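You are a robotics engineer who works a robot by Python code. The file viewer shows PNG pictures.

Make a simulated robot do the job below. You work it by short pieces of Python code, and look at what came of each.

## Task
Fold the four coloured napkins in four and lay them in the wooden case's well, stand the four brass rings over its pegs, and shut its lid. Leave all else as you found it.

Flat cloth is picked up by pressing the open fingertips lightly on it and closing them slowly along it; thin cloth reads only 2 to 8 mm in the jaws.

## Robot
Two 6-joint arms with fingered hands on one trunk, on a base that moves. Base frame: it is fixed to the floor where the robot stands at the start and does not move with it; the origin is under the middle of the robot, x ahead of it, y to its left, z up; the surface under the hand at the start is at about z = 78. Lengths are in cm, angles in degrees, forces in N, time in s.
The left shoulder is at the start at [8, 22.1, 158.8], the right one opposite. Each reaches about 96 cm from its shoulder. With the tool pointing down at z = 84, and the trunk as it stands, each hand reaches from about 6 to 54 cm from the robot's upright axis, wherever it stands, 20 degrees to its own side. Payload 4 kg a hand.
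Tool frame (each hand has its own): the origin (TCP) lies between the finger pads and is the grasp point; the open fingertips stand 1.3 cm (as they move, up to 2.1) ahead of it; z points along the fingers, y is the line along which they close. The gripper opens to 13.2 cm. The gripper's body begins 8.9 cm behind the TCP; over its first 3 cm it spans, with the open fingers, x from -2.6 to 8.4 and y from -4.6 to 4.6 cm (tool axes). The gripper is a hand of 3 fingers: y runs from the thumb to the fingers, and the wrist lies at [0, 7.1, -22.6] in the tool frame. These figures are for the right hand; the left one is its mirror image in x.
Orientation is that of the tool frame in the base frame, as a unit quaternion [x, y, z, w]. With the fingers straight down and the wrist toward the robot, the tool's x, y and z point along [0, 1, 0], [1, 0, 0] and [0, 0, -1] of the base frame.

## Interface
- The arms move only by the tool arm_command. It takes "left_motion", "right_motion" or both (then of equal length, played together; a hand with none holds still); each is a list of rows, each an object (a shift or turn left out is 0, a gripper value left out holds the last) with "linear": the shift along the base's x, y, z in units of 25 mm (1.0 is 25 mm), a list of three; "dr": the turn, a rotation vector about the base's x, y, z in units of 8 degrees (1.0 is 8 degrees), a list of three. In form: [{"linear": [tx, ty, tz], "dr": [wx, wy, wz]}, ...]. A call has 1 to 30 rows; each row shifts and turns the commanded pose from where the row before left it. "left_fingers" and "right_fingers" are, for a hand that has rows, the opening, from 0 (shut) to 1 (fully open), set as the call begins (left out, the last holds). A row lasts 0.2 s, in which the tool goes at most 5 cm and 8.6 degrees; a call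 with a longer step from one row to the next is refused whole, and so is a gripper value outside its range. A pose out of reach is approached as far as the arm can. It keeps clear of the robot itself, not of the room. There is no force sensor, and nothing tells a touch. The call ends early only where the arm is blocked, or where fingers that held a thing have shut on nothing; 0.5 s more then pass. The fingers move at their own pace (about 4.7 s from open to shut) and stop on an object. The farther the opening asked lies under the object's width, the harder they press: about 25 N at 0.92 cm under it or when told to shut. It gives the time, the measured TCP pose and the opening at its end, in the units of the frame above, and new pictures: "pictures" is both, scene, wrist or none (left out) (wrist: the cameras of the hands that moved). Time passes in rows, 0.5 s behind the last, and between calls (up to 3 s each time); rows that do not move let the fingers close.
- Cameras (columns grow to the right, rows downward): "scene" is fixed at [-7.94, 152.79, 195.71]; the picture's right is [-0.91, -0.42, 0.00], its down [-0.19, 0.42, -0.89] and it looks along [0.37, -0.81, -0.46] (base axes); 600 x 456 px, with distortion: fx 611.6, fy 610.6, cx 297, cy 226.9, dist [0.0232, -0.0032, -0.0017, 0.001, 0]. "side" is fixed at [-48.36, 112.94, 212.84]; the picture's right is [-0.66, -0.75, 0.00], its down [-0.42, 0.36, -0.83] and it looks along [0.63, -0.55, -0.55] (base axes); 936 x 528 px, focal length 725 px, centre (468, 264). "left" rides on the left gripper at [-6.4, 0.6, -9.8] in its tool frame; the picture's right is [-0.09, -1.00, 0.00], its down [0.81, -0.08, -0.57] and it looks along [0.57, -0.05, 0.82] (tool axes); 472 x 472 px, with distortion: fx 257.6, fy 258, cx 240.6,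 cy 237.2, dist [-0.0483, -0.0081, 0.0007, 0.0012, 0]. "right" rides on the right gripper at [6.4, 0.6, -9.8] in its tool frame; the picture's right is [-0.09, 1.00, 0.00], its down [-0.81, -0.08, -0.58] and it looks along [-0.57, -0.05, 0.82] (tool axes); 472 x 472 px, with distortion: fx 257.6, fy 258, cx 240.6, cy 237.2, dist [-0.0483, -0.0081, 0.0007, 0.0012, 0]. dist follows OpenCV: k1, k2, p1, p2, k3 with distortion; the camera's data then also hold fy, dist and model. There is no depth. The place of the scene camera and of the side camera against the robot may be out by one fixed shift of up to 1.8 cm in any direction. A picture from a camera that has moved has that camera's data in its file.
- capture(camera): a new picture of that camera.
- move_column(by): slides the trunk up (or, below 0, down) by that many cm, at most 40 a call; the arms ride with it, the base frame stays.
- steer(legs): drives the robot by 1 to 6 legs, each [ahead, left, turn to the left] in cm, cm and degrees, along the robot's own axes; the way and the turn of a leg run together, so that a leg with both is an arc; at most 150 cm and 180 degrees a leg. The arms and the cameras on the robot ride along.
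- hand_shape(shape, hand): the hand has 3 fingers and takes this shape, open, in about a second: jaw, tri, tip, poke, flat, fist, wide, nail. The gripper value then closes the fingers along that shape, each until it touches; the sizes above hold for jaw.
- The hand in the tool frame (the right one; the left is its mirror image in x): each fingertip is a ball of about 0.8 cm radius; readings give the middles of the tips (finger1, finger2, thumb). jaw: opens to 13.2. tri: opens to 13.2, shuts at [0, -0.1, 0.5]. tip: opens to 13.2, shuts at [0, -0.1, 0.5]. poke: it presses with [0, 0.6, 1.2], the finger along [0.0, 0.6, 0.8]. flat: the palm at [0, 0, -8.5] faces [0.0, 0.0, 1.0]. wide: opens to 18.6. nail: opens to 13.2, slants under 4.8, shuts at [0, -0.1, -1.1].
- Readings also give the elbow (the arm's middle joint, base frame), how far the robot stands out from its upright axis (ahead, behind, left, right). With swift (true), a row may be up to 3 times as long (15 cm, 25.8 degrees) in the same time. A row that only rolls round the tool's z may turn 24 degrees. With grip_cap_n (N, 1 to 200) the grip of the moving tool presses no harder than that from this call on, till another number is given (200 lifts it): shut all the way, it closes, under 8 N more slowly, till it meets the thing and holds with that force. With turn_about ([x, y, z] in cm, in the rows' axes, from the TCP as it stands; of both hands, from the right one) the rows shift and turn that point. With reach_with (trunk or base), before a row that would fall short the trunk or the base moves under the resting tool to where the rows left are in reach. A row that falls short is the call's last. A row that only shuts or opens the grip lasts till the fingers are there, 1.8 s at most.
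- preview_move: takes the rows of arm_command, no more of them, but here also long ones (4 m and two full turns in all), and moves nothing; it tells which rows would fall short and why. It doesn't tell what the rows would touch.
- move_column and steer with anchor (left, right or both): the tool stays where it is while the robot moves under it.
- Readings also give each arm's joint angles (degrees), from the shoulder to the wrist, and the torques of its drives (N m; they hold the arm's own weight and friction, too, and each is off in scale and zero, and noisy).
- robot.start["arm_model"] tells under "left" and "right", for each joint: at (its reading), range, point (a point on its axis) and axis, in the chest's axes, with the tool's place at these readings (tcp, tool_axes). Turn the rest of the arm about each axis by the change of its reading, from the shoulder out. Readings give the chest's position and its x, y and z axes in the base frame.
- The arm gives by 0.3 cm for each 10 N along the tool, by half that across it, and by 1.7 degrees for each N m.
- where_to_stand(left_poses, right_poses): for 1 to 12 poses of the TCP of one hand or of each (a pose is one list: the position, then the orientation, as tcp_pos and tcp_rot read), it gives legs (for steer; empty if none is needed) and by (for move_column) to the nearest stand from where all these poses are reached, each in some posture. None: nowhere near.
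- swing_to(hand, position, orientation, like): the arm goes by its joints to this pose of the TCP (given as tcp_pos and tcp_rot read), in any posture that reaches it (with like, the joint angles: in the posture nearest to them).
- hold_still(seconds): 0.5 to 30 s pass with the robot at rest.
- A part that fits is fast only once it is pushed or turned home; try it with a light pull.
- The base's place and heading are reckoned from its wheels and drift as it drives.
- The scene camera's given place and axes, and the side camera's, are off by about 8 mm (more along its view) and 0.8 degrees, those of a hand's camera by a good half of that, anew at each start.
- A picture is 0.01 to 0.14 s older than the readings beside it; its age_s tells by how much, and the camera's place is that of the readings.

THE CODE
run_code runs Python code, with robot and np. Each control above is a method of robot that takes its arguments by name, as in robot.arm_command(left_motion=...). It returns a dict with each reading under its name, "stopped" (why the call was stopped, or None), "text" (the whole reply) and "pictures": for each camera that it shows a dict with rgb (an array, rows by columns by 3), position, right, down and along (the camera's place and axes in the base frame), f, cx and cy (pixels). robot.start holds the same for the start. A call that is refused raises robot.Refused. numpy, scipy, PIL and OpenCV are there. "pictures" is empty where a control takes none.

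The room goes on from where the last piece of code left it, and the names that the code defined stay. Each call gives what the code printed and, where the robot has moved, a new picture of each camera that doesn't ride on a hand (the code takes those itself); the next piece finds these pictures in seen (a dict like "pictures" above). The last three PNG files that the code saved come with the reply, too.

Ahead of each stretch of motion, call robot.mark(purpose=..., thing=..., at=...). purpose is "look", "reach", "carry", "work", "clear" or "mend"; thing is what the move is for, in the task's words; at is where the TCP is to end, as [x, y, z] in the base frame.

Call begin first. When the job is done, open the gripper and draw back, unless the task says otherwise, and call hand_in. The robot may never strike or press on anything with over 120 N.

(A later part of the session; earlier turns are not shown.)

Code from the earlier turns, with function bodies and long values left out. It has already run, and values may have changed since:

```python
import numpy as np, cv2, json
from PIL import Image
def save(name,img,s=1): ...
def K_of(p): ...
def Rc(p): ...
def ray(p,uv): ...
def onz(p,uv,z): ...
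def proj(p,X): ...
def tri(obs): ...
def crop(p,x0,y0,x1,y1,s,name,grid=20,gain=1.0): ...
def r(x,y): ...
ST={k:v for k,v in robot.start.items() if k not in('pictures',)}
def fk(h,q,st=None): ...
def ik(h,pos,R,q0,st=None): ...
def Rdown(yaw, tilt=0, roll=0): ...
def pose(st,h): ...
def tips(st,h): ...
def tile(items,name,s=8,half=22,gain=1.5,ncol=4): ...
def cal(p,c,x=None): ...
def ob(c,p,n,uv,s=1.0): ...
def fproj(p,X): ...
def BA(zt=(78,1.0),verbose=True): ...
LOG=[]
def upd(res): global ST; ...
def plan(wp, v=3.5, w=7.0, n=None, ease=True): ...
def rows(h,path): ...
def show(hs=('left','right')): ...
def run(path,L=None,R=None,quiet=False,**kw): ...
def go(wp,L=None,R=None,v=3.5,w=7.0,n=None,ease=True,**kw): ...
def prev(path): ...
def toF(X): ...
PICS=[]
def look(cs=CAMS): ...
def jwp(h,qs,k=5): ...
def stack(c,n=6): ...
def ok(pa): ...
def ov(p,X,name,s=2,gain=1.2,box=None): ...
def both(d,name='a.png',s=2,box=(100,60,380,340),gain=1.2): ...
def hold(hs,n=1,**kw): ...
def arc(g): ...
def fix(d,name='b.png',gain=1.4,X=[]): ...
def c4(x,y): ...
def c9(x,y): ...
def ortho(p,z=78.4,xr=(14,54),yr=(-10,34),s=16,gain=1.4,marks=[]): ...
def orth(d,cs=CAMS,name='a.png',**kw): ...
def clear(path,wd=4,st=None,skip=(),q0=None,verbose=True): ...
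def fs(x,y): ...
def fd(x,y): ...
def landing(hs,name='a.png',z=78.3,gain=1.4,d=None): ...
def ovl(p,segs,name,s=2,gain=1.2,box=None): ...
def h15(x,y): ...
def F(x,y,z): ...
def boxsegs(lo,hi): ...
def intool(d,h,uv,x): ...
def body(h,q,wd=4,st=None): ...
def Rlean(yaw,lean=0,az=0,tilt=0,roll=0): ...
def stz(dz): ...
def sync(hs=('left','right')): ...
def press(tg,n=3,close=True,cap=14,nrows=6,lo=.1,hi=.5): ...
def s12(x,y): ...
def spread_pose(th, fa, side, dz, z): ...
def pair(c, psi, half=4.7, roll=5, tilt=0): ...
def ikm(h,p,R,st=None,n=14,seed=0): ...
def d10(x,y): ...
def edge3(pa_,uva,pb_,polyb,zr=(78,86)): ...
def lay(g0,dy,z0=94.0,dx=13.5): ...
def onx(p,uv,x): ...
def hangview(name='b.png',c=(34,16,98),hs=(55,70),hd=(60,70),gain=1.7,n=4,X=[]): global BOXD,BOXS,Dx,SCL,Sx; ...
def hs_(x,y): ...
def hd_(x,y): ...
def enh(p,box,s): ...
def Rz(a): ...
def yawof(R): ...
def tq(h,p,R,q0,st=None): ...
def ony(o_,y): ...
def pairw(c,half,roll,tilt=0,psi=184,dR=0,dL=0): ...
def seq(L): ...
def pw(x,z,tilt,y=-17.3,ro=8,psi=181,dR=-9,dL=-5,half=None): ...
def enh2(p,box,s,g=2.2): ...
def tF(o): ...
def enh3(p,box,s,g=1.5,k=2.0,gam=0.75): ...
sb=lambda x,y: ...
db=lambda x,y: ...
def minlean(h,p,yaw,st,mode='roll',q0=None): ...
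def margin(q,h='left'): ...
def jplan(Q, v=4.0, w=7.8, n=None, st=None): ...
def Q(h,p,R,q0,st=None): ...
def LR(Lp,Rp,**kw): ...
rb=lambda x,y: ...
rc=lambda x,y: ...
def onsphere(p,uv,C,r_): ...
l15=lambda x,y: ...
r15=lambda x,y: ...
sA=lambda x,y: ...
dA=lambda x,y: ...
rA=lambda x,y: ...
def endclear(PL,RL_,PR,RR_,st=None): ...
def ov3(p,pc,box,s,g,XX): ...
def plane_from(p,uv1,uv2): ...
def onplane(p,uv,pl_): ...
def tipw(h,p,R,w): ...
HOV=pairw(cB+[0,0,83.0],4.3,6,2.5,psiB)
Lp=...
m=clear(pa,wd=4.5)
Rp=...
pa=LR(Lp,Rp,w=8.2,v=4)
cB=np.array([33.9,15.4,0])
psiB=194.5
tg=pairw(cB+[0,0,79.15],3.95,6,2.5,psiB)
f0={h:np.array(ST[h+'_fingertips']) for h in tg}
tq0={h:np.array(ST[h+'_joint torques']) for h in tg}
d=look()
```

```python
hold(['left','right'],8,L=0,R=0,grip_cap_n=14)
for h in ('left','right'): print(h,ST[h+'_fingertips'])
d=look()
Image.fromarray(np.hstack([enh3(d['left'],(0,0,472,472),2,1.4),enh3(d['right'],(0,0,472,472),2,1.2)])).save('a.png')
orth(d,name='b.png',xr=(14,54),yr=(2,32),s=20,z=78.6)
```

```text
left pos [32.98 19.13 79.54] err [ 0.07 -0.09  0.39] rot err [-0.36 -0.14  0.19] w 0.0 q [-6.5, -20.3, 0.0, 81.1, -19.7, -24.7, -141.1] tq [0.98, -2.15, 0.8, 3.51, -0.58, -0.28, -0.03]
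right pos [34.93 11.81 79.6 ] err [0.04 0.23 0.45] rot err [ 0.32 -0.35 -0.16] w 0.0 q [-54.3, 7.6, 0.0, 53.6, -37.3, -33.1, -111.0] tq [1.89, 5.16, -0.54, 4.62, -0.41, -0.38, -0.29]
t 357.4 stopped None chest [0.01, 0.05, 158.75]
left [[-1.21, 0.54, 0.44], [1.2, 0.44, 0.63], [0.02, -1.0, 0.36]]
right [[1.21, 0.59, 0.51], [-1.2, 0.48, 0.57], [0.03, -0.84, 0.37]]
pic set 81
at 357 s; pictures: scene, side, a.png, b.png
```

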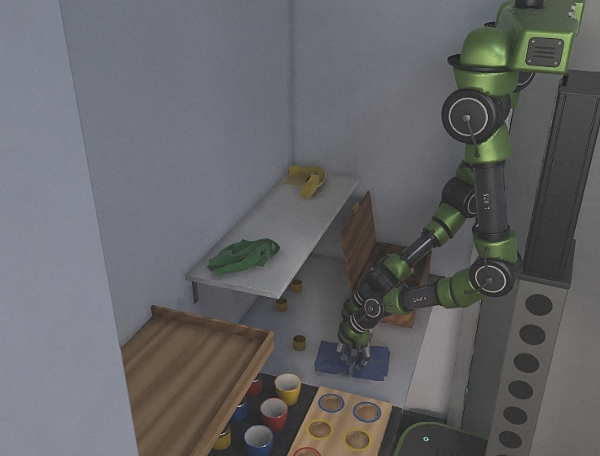

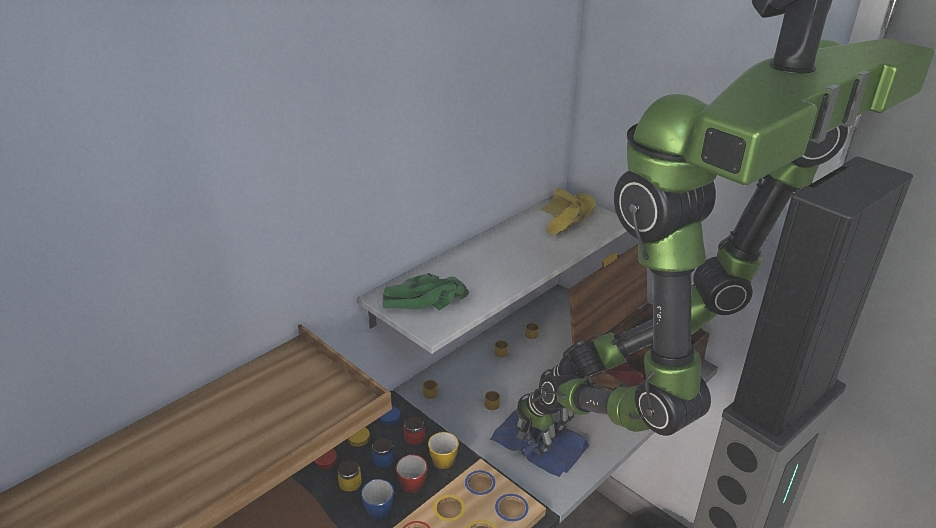

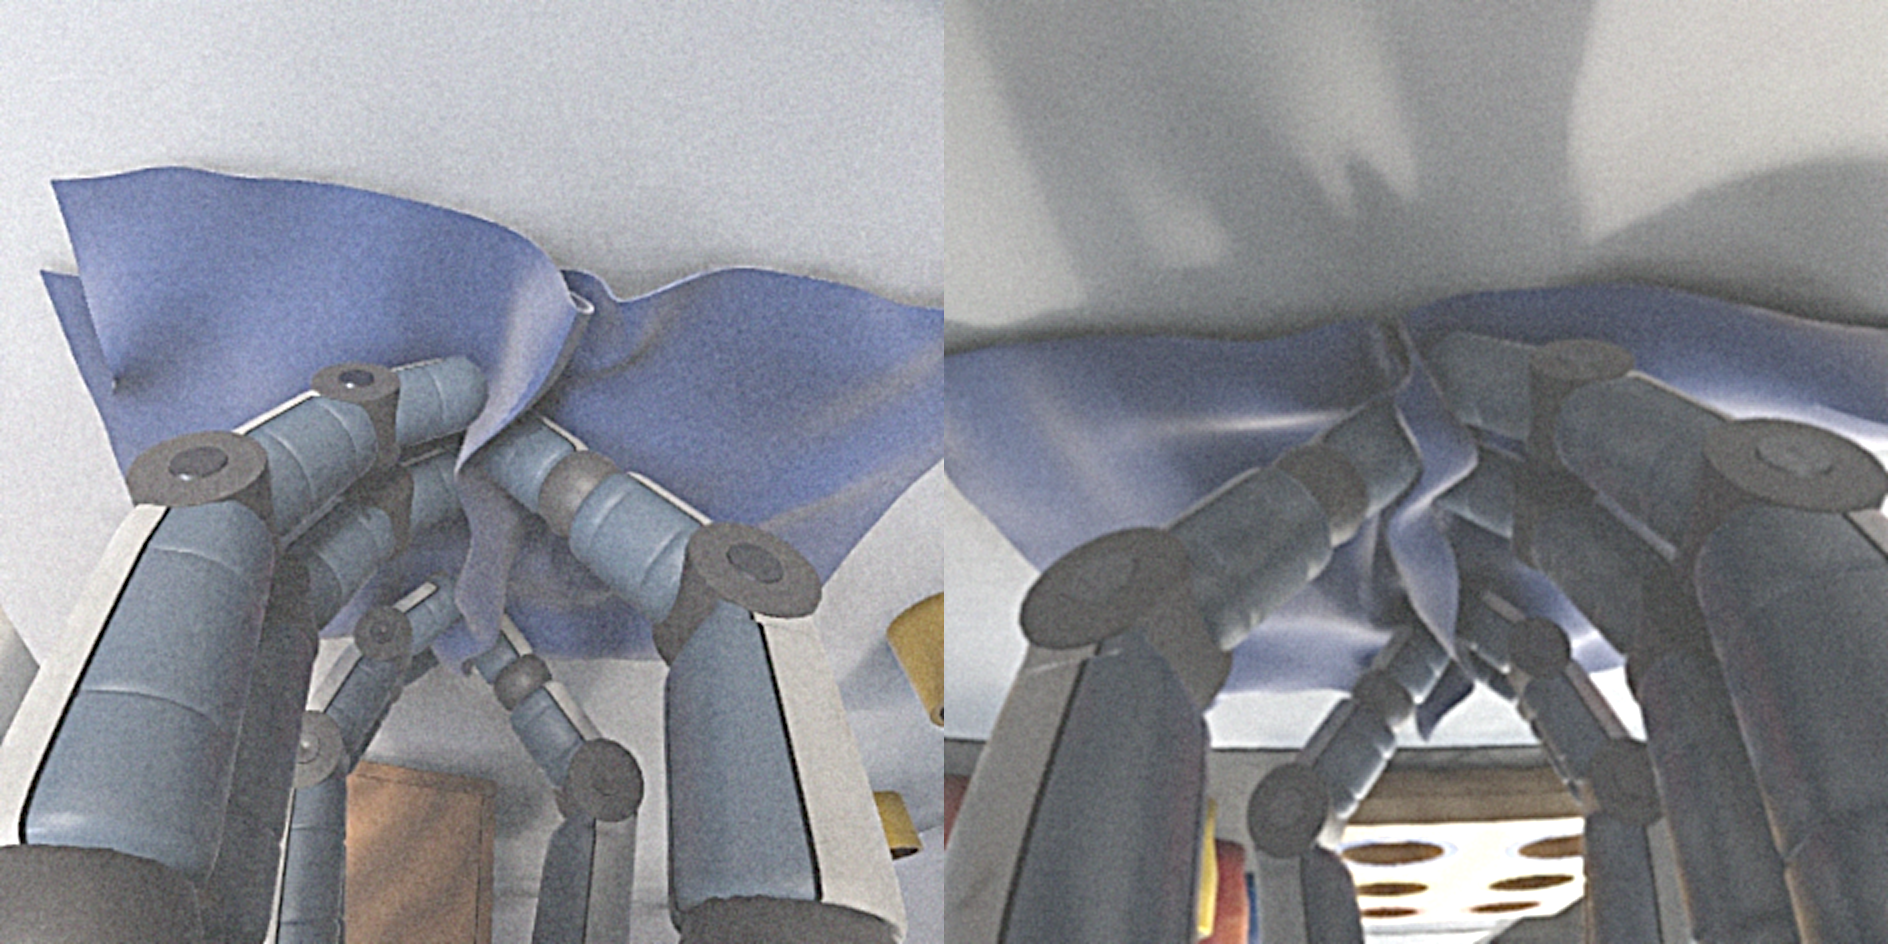

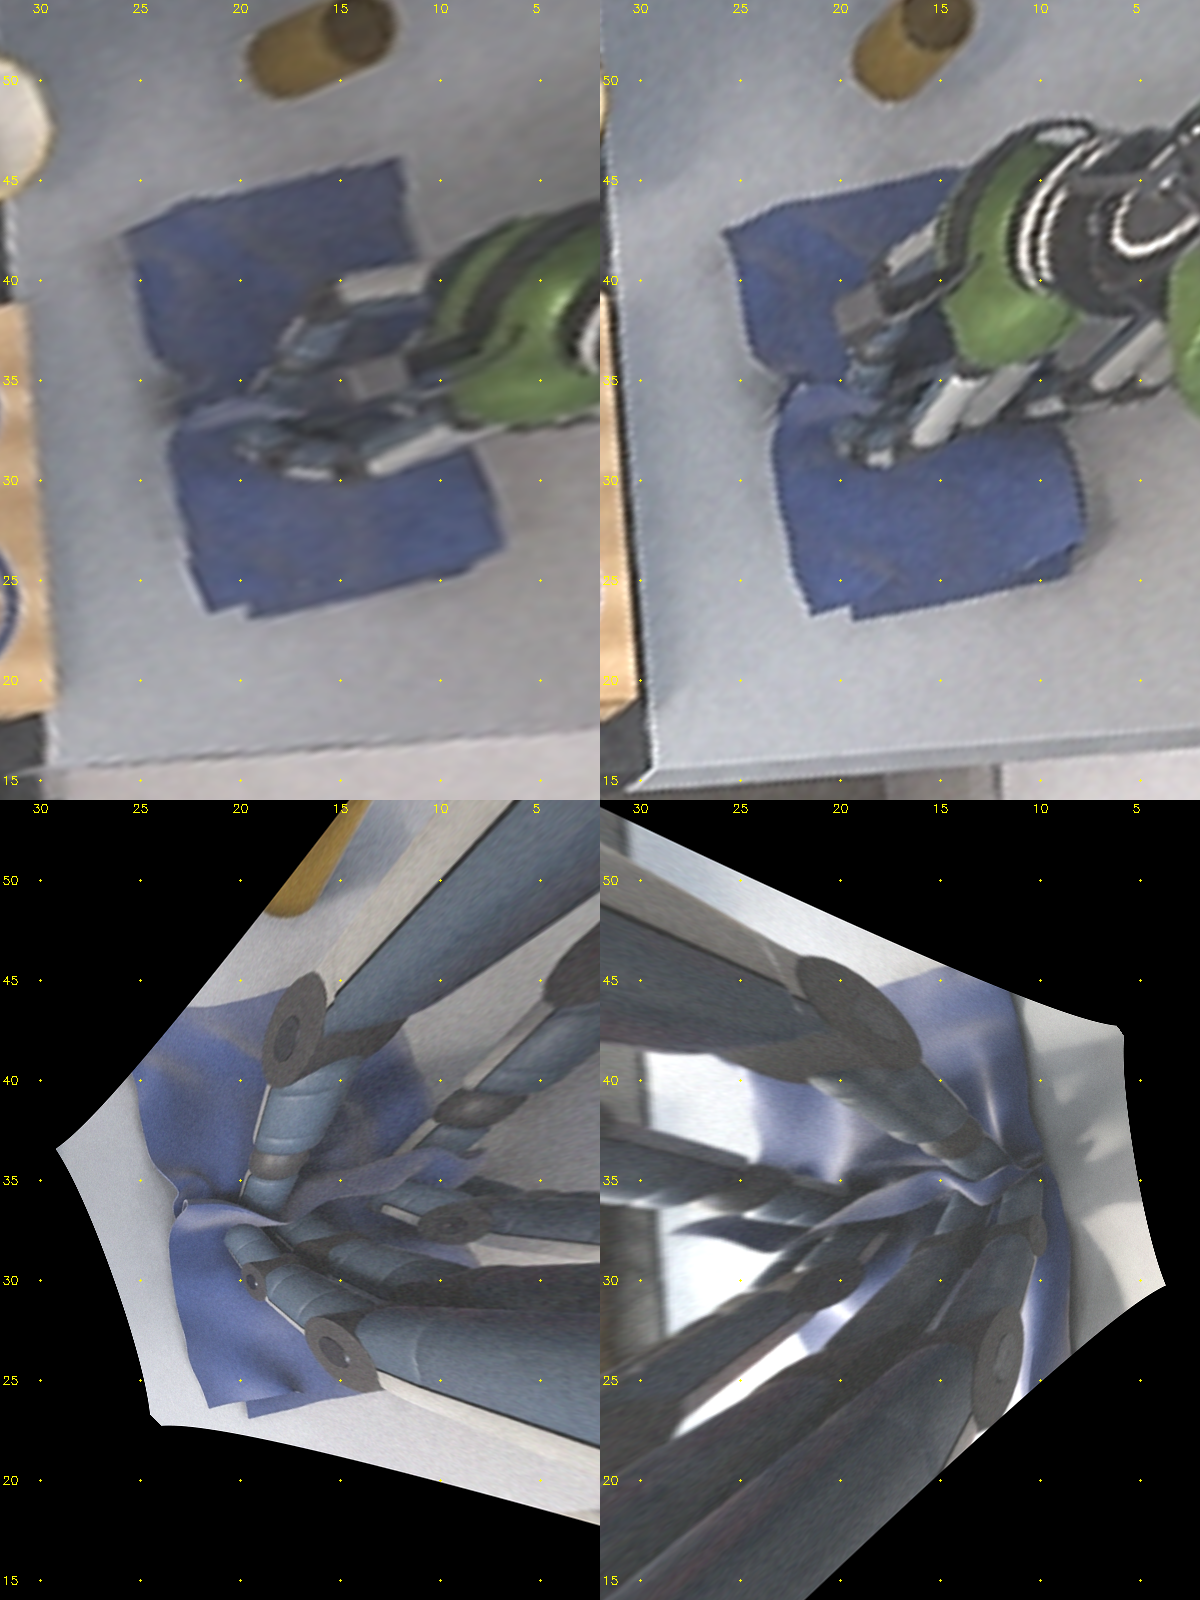

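```python
HF=3.95
robot.mark(purpose='carry',thing='blue napkin',at=list(F(35.7,-17.3,84.4)))
W=[pairw(cB+[0,0,83],HF,6,1.5,psiB),pairw(cB+[0,-.5,93.5],HF,6.5,0,191)]
pa=plan(seq(W),v=2.8)
if clear(pa,wd=0.5)>1 and ok(pa): run(pa)
for h in ('left','right'): print(h,ST[h+'_fingertips'])
d=look()
Image.fromarray(np.hstack([enh3(d['left'],(0,0,472,472),2,1.4),enh3(d['right'],(0,0,472,472),2,1.2)])).save('a.png')
a=enh3(stack('scene'),(305,290,415,390),8,1.5);b=enh3(stack('side'),(490,375,610,475),8,1.4)
Image.fromarray(np.hstack([a,b])).save('b.png')
```

```text
left 7 rows ikerr 0.0 qend [  -7.  -30.    0.  112.   -9.  -43. -155.] maxdq 6.0 {}
right 7 rows ikerr 0.0 qend [ -55.   -3.    0.   91.  -28.  -57. -124.] maxdq 8.0 {}
between arms (1.6, 'flange', 'flange', 0)
left pos [33.15 18.68 93.45] err [ 0.   -0.1  -0.05] rot err [-0.19  0.13  0.13] w 0.0 q [-7.2, -30.1, 0.0, 112.1, -10.0, -42.7, -154.3] tq [1.89, -2.13, 0.58, 8.51, -0.89, 0.17, -0.14]
right pos [34.72 11.24 93.66] err [0.07 0.22 0.16] rot err [ 0.69 -0.23 -0.04] w 0.0 q [-55.4, -3.7, 0.0, 91.6, -27.7, -56.1, -124.0] tq [1.96, 4.75, -0.52, 8.72, -0.76, -0.28, -0.32]
t 359.4 stopped None chest [0.13, 0.09, 158.75]
left [[-1.29, 0.51, 0.43], [1.2, 0.44, 0.63], [0.01, -0.89, 0.37]]
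right [[1.21, 0.59, 0.51], [-1.22, 0.59, 0.75], [0.07, -0.86, 0.46]]
pic set 82
at 361 s; pictures: scene, side, a.png, b.png
```

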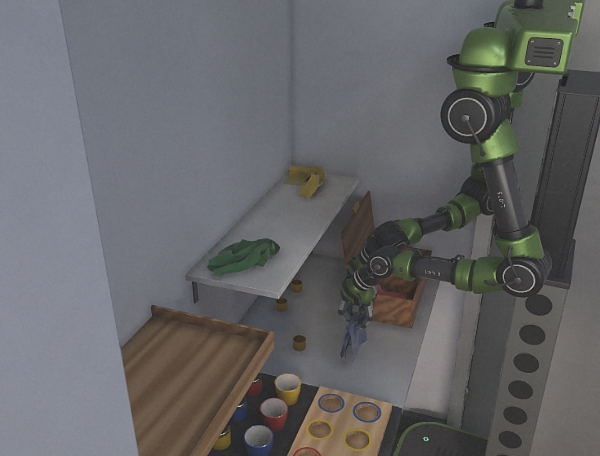

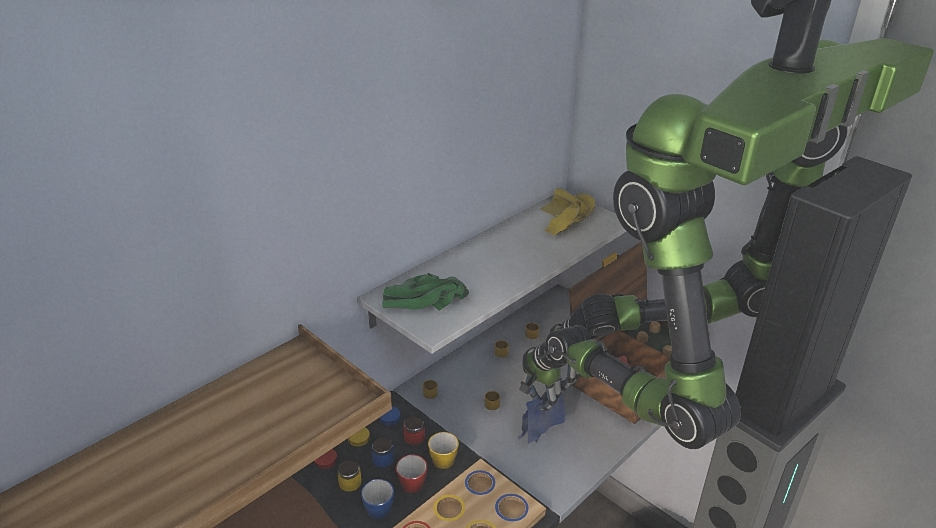

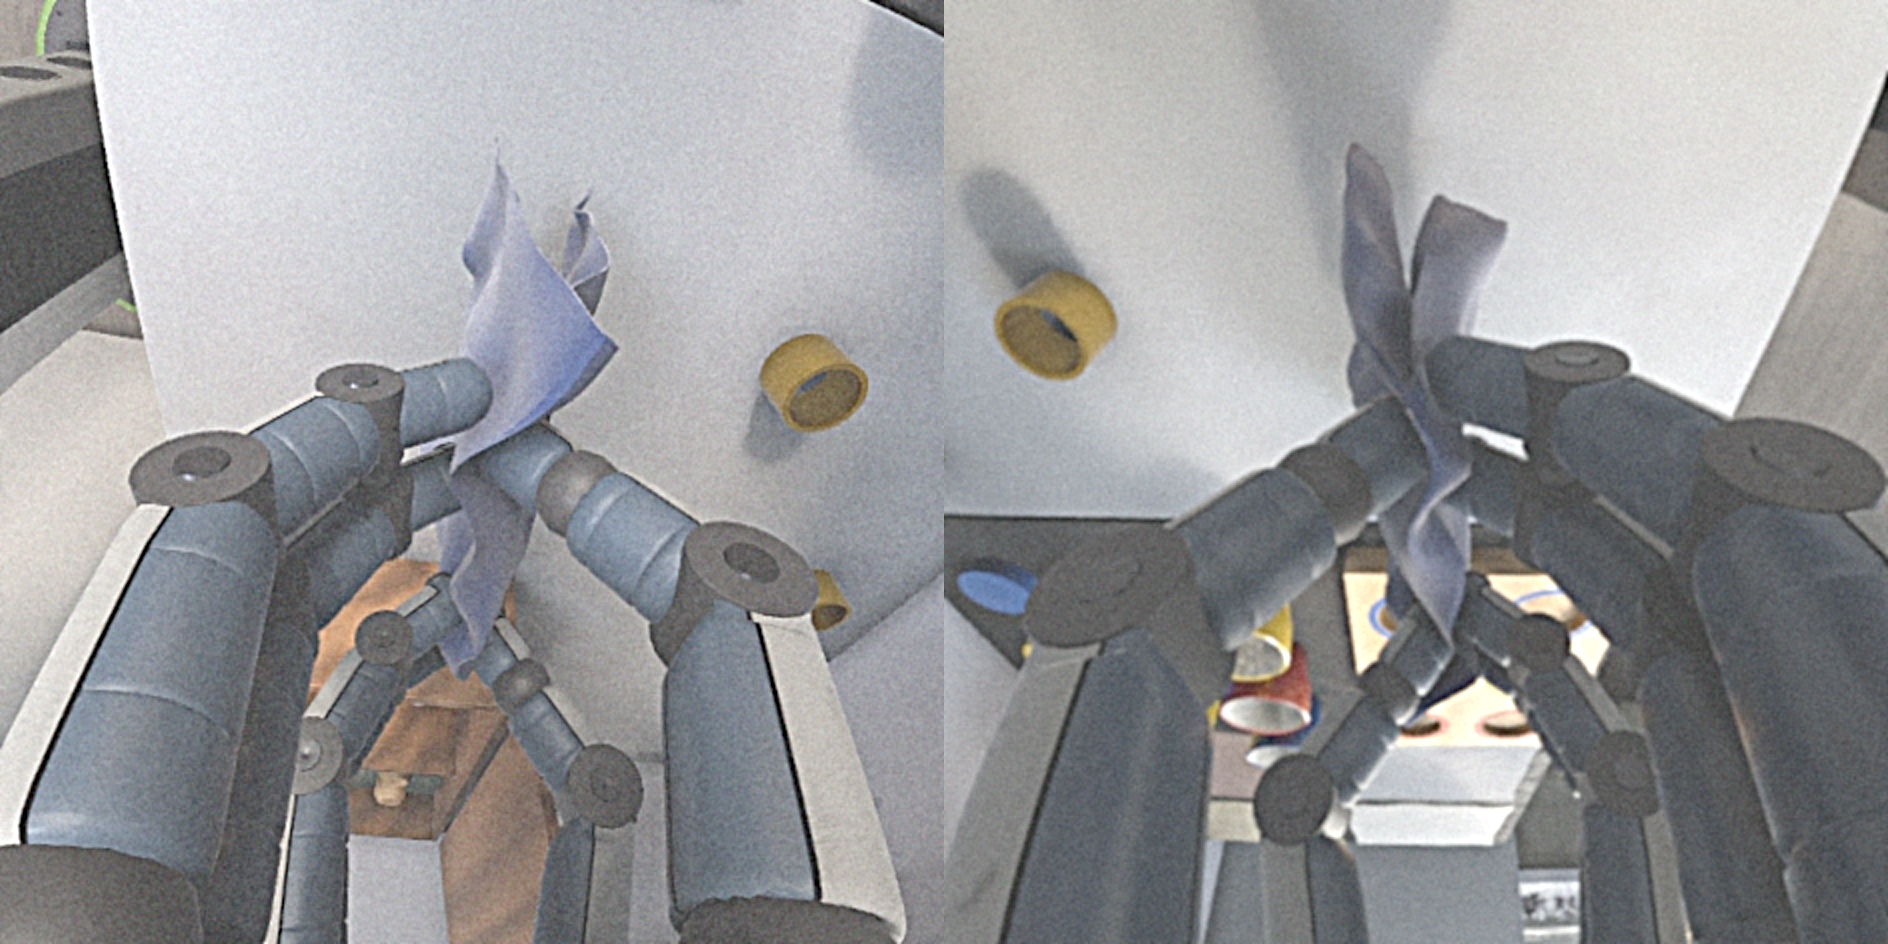

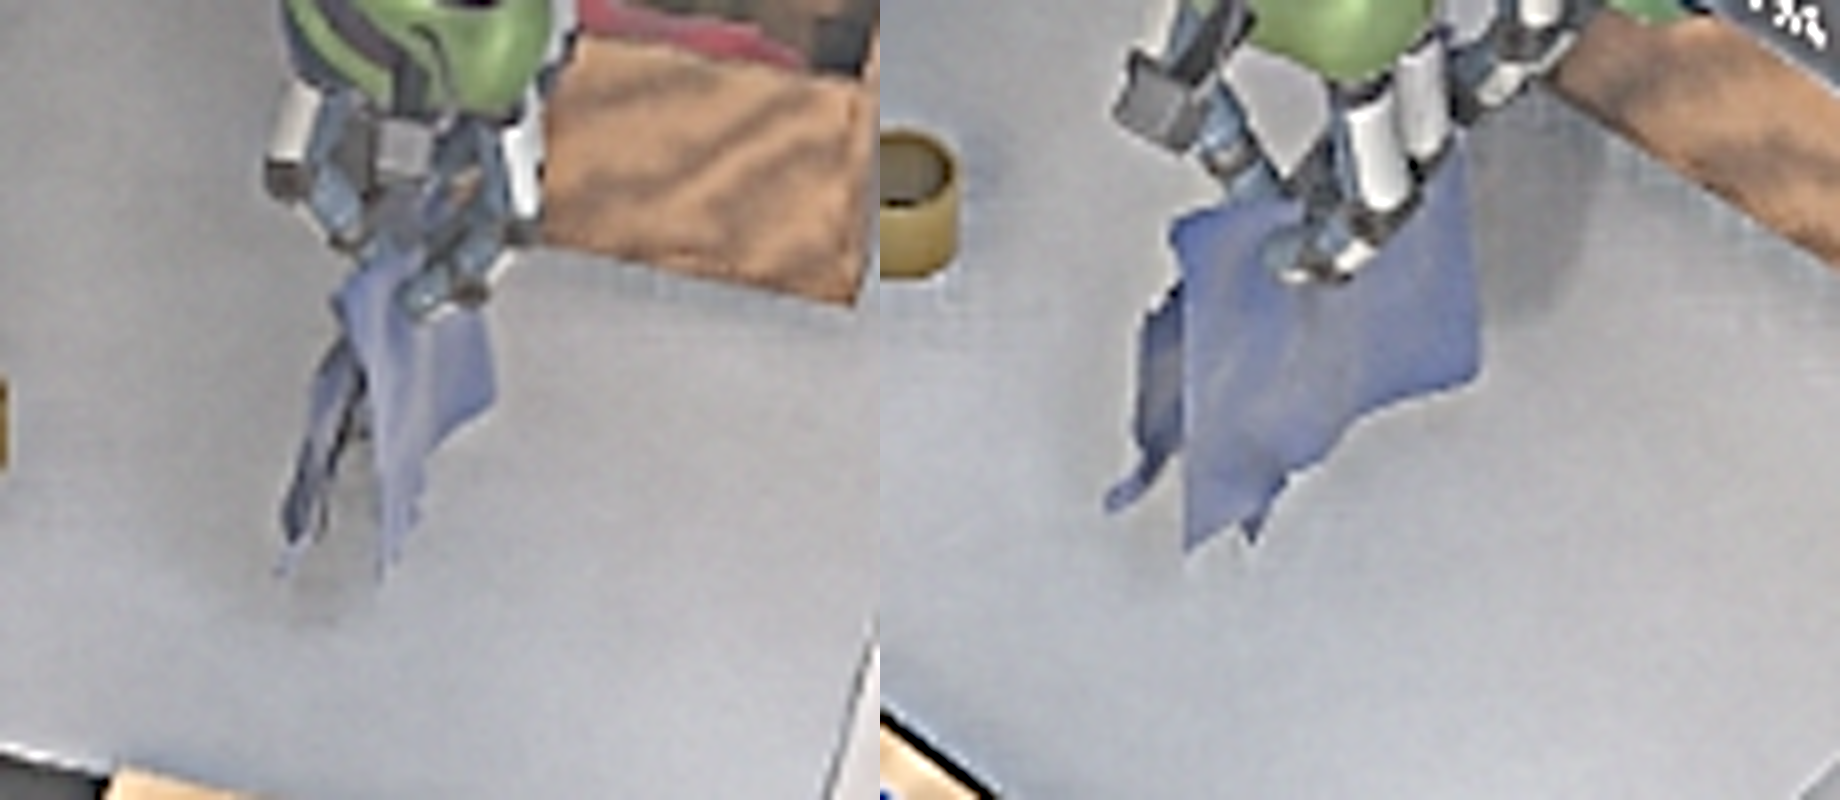

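```python
S_=cal(d['scene'],'scene');D_=cal(d['side'],'side');L_=cal(d['left'],'left');R_=cal(d['right'],'right')
print(tri([(S_,(352,362)),(D_,(528,443.5)),(L_,(248,72))]))
print(tri([(S_,(339.3,361.6)),(D_,(518,438.3)),(L_,(296,96))]))
print(tri([(S_,(305+497/8,290+400/8)),(D_,(490+600/8,375+378/8)),(R_,((1505-944)/2,225/2))]))
for i,s in enumerate(LOG):
    T,R=pose(s,'left');T2,R2=pose(s,'right')
    if T[1]<0 and T[2]<104: print(i,s['time'],toF((T+T2)/2).round(1),s['left_gripper_width'])
print([ (i,p['st']['time']) for i,p in enumerate(PICS) if 'st' in p and 185<p['st']['time']<225])
```

```text
(array([32.27, 23.06, 83.28]), [0.04, 0.05, 0.02])
(array([36.24, 22.35, 81.41]), [0.06, 0.04, 0.03])
(array([32.04, 10.31, 82.  ]), [0.05, 0.06, 0.02])
67 197.6 [ 25.8 -17.4  94. ] 0.0
68 201.2 [ 35.7 -17.5  83.2] 0.0
69 203.1 [ 35.7 -17.5  83.2] 2.59
70 205.4 [ 32.5 -17.4  96.9] 2.59
71 206.5 [ 32.5 -17.4  99.4] 2.59
[(49, 189.1), (50, 191.8), (51, 197.6), (52, 201.2), (53, 205.4), (54, 213.2), (55, 216.0), (56, 218.2), (57, 219.7), (58, 221.4)]
at 361 s; pictures: none, as the robot has not moved
```

```python
ims=[np.hstack([enh3(PICS[i]['left'],(0,0,472,472),1.5,1.6),enh3(PICS[i]['right'],(0,0,472,472),1.5,1.6)]) for i in (51,52,53)]
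Image.fromarray(np.vstack(ims)).save('a.png')
```

```text
at 361 s; pictures: none, as the robot has not moved
```

View a.png

```text
The path a.png is not an absolute path, it should start with `/`. Maybe you meant /a.png?
```

```python
import os;print(os.getcwd())
ims=[np.hstack([enh3(PICS[i]['left'],(0,0,472,472),1.4,1.6),enh3(PICS[i]['right'],(0,0,472,472),1.4,1.6)]) for i in (51,52,53)]
Image.fromarray(np.vstack(ims[:2])).save('c.png');Image.fromarray(ims[2]).save('d.png')
```

```text
/workdir/runs/start0
at 361 s; pictures: c.png, d.png
```

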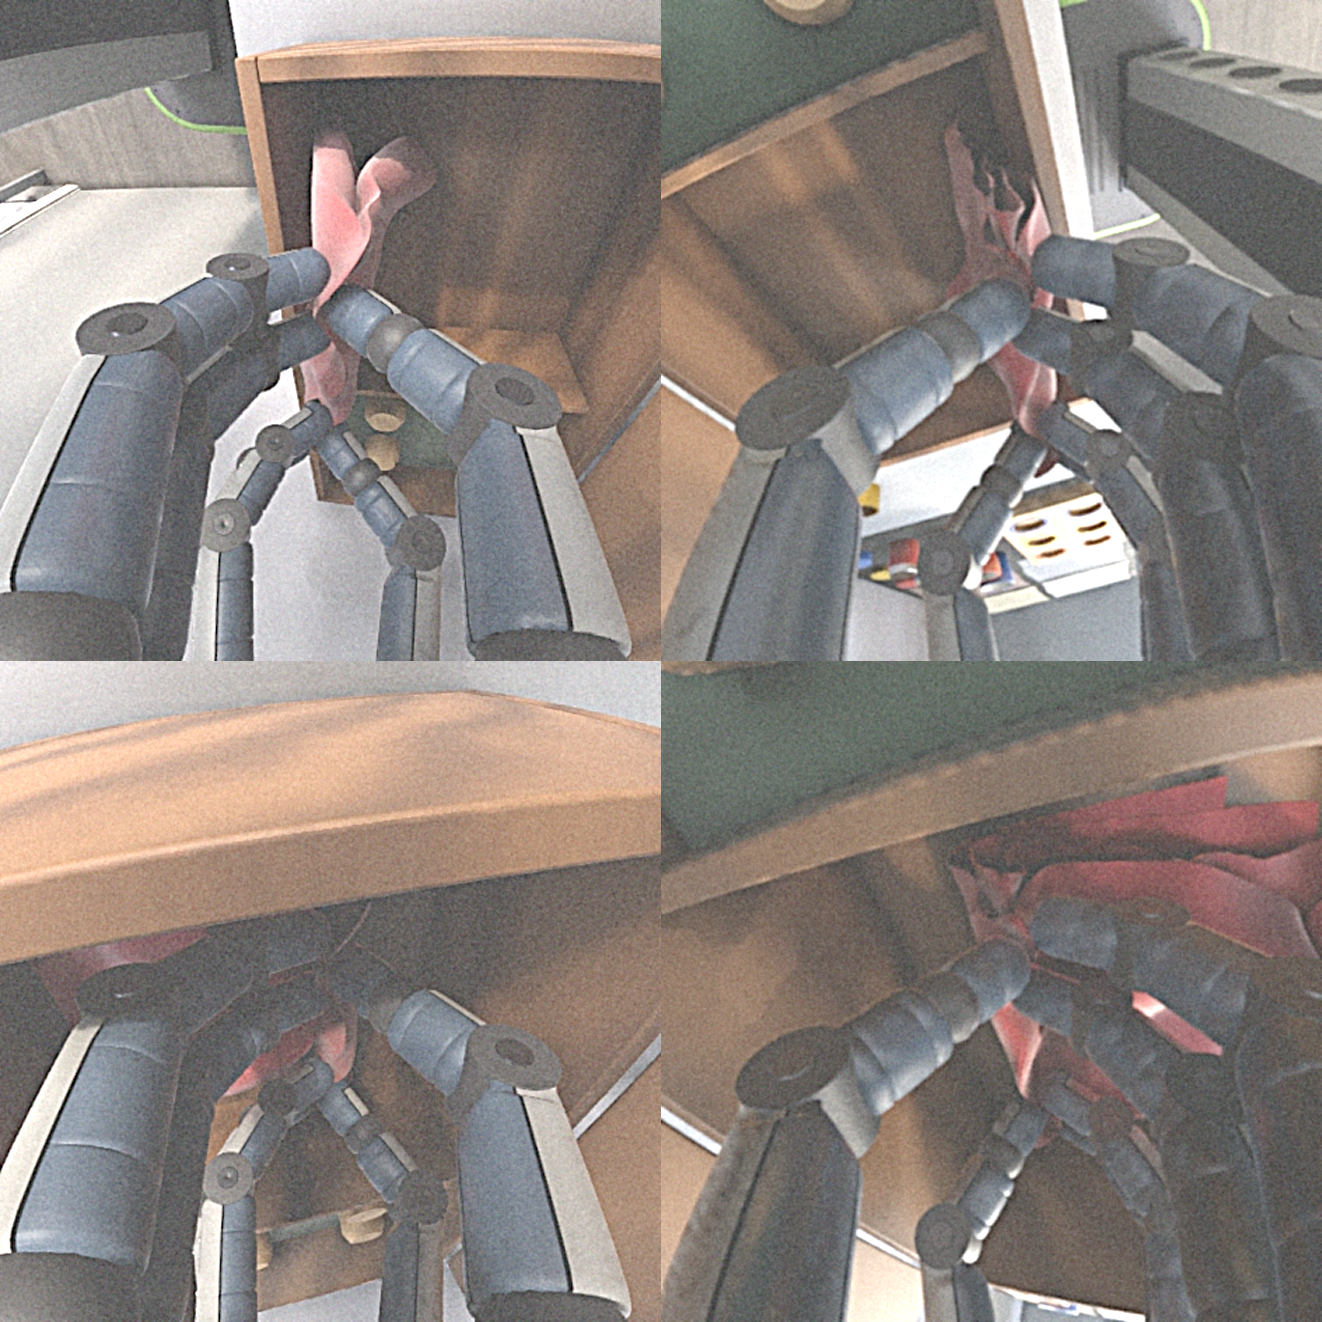

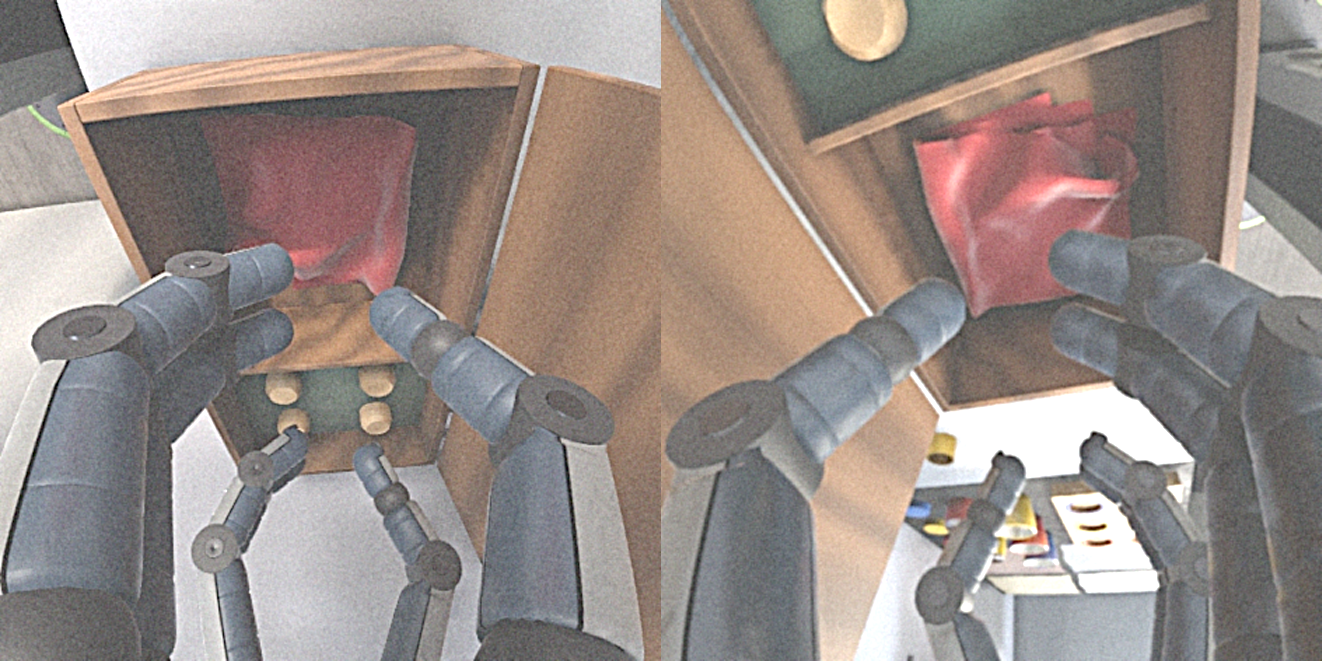

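```python
YW=-17.9
W1=[pairw((33,5,102.5),HF,7.5,-6,185),pairw(F(32.5,-7,103.2),HF,8,-6,183,-4,-2),pw(31,102,-3,YW),pw(28.6,97.5,4,YW),pw(24.2,94,12,YW)]
pa=plan(seq(W1),v=3.2)
m=clear(pa,wd=0.5);print(m,ok(pa))
W2=[pw(24.6,92.3,12,YW),pw(27.2,91.2,9,YW),pw(30.7,89.6,4,YW),pw(33.9,87.2,-4,YW),pw(36.1,84.0,-14,YW)]
q0={h:np.array(ST[h+'_joint angles']) for h in pa}
for h in pa:
    for p,R in pa[h]: q0[h]=ik(h,p,R,q0[h])[0]
print(clear(seq(W2),wd=0.5,q0=q0))
print(clear(seq(W2[-1:]),wd=2.4,q0=q0))
```

```text
left 17 rows ikerr 0.0 qend [ -64.   -5.    0.   95.  -22.  -71. -113.] maxdq 7.0 {'wallN': (4.0, 'f2', 16)}
right 17 rows ikerr 0.16 qend [   2.  -35.    0.  117.    4.  -53. -172.] maxdq 12.0 {'wallN': (3.9, 'th', 16)}
between arms (1.9, 'flange', 'flange', 0)
1.9 True
left 5 rows ikerr 0.0 qend [-60.   1.   0.  65. -63. -43. -82.] maxdq 22.0 {'wallN': (2.3, 'f2', 0), 'wallL': (1.9, 'cam', 4), 'lid_lo': (1.7, 'tb', 4), 'wallF': (0.7, 'tb', 4)}
right 5 rows ikerr 0.16 qend [  -5.  -24.    0.   87.  -28.  -10. -140.] maxdq 25.0 {'wallN': (2.1, 'f1', 1), 'div': (2.2, 'f1', 3), 'lid_lo': (2.4, 'tb', 4), 'wallF': (1.4, 'tb', 4)}
between arms (2.3, 'flange', 'flange', 4)
0.749208511038497
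left 1 rows ikerr 0.0 qend [-60.   1.   0.  65. -63. -43. -82.] maxdq 41.0 {'wallL': (1.9, 'cam', 0), 'lid_lo': (1.2, 'tb', 0), 'wallF': (0.3, 'tb', 0)}
right 1 rows ikerr 0.0 qend [  -5.  -24.    0.   87.  -28.  -10. -140.] maxdq 44.0 {'div': (2.3, 'th', 0), 'lid_lo': (1.8, 'tb', 0), 'wallF': (0.9, 'tb', 0)}
between arms (2.3, 'flange', 'flange', 0)
0.26139283159410165
at 361 s; pictures: scene, side
```

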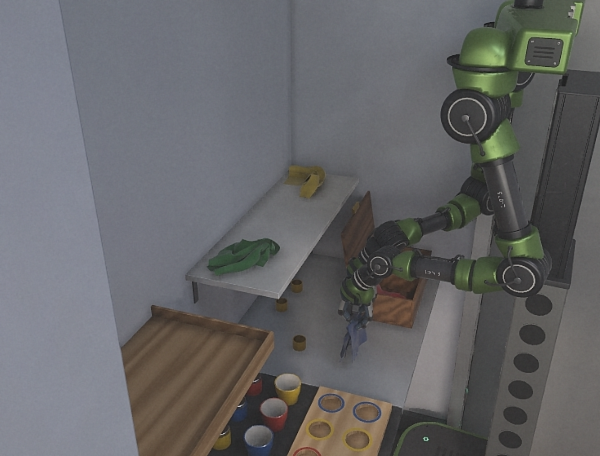

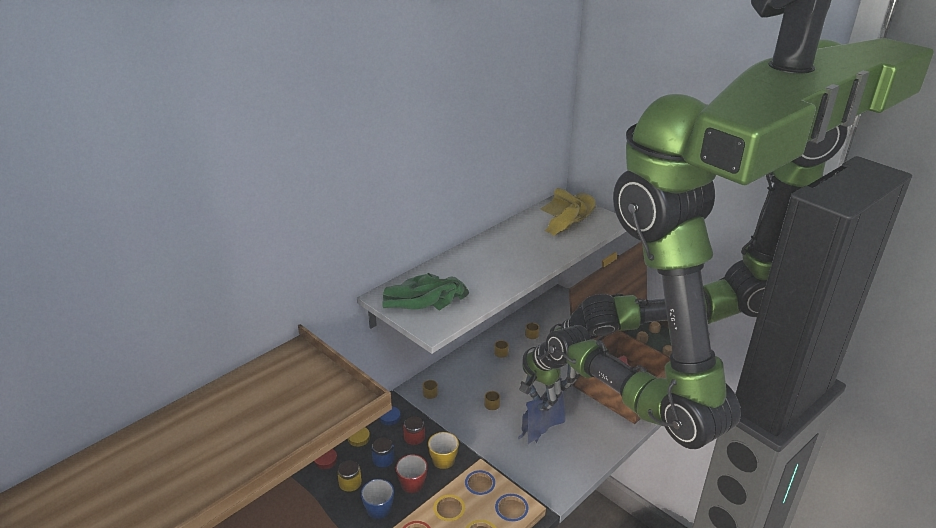

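```python
W1=[pairw((33,5,102.5),HF,7.5,-6,185),pairw(F(32.5,-7,103.2),HF,8,-6,183,-4,-2),pw(31,102,-3,YW),pw(28.6,97.5,4,YW,dR=-10),pw(24.2,94,12,YW,dR=-12)]
pa=plan(seq(W1),v=3.0)
if clear(pa,wd=0.5)>1 and ok(pa): run(pa)
d=look()
Image.fromarray(np.hstack([enh3(d['left'],(0,0,472,472),2,1.7),enh3(d['right'],(0,0,472,472),2,1.7)])).save('a.png')
```

```text
left 18 rows ikerr 0.0 qend [ -64.   -5.    0.   95.  -22.  -71. -113.] maxdq 6.0 {'wallN': (4.0, 'f2', 17)}
right 18 rows ikerr 0.0 qend [   2.  -35.    0.  117.    2.  -53. -169.] maxdq 10.0 {'wallN': (3.9, 'f1', 17)}
between arms (1.9, 'flange', 'flange', 0)
left pos [ 25.34 -12.55  94.13] err [ 0.02 -0.33  0.13] rot err [-0.41 -0.04  0.1 ] w 0.0 q [-64.0, -5.1, 0.0, 95.4, -22.0, -70.8, -112.6] tq [1.18, 3.92, 0.6, 7.13, -0.72, -0.61, -0.17]
right pos [ 25.41 -20.13  94.17] err [-0.05 -0.01  0.17] rot err [ 0.31 -0.31  0.01] w 0.0 q [3.1, -35.9, 0.0, 117.6, 3.3, -52.6, -169.7] tq [1.83, -1.46, -0.6, 8.79, -0.82, 0.39, -0.4]
t 365.4 stopped None chest [0.07, -0.08, 158.75]
pic set 83
at 366 s; pictures: scene, side, a.png
```

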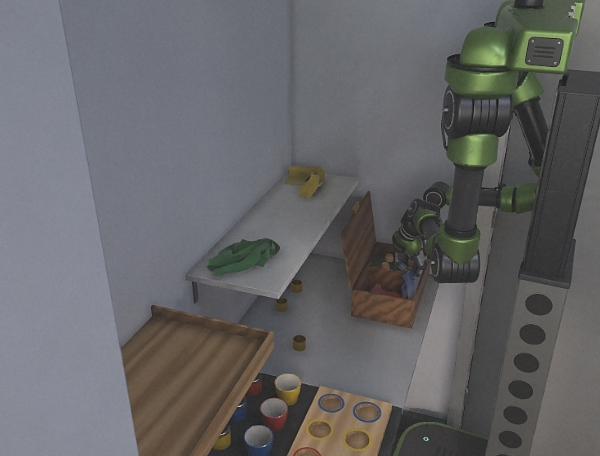

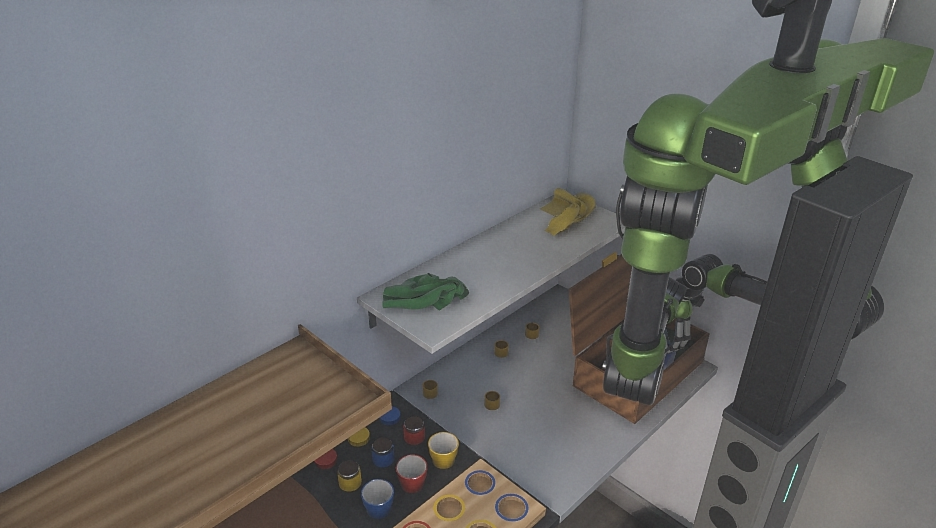

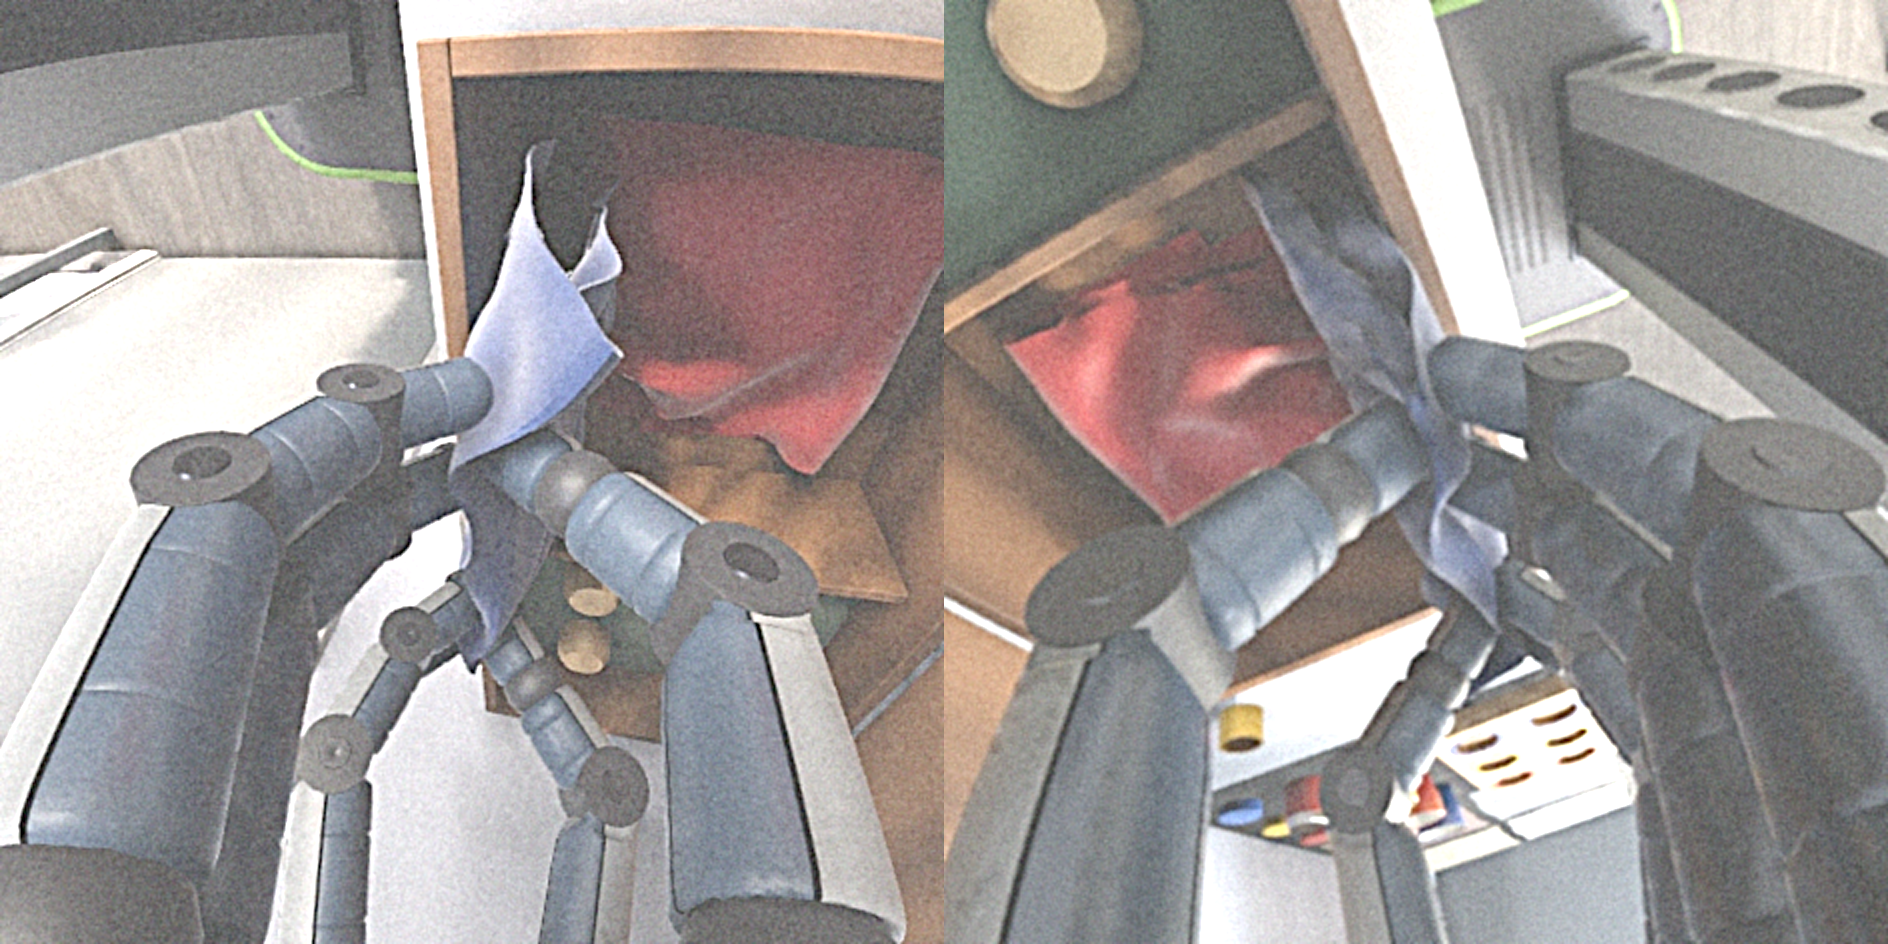

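```python
L_=cal(d['left'],'left');R_=cal(d['right'],'right')
print(toF(onz(L_,(305,95),82)),toF(onz(L_,(272,70),83.7)),toF(onz(R_,(150,90),82)))
W2=[pw(24.4,92.2,12,YW,dR=-12),pw(27.0,91.0,9,YW,dR=-11),pw(30.6,89.4,4,YW,dR=-10),pw(33.7,87.0,-4,YW),pw(35.7,84.0,-15,YW)]
pa=plan(seq(W2),v=1.9)
if clear(pa,wd=0.5)>1 and ok(pa): run(pa)
d=look()
Image.fromarray(np.hstack([enh3(d['left'],(0,0,472,472),2,1.9),enh3(d['right'],(0,0,472,472),2,1.9)])).save('a.png')
```

```text
[ 26.57 -11.64  82.  ] [24.38 -9.81 83.7 ] [ 26.59 -25.24  82.  ]
left 11 rows ikerr 0.0 qend [-61.   0.   0.  65. -65. -43. -80.] maxdq 10.0 {'wallN': (1.9, 'f2', 2), 'wallL': (1.9, 'cam', 10), 'lid_lo': (2.2, 'tb', 10), 'wallF': (1.2, 'tb', 10)}
right 11 rows ikerr 0.0 qend [  -6.  -25.    0.   87.  -37.   -9. -130.] maxdq 14.0 {'wallN': (1.5, 'f1', 2), 'div': (2.2, 'f1', 7), 'wallF': (1.9, 'tb', 10), 'lid_lo': (2.8, 'tb', 10)}
between arms (2.3, 'flange', 'flange', 10)
left pos [ 36.72 -11.74  84.09] err [-0.07 -0.32  0.09] rot err [-0.37  0.31 -0.09] w 0.0 q [-61.0, 0.5, 0.0, 65.5, -64.2, -43.8, -80.5] tq [1.55, 4.97, 0.73, 5.95, -0.88, -0.74, -0.11]
right pos [ 36.98 -19.36  84.15] err [ 0.05 -0.04  0.15] rot err [ 0.12 -0.27 -0.27] w 0.0 q [-5.1, -25.2, 0.0, 87.3, -37.3, -7.9, -130.2] tq [1.84, 0.45, -0.49, 7.57, -0.42, 0.17, -0.41]
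t 368.4 stopped None chest [0.12, -0.08, 158.75]
pic set 84
at 368 s; pictures: scene, side, a.png
```

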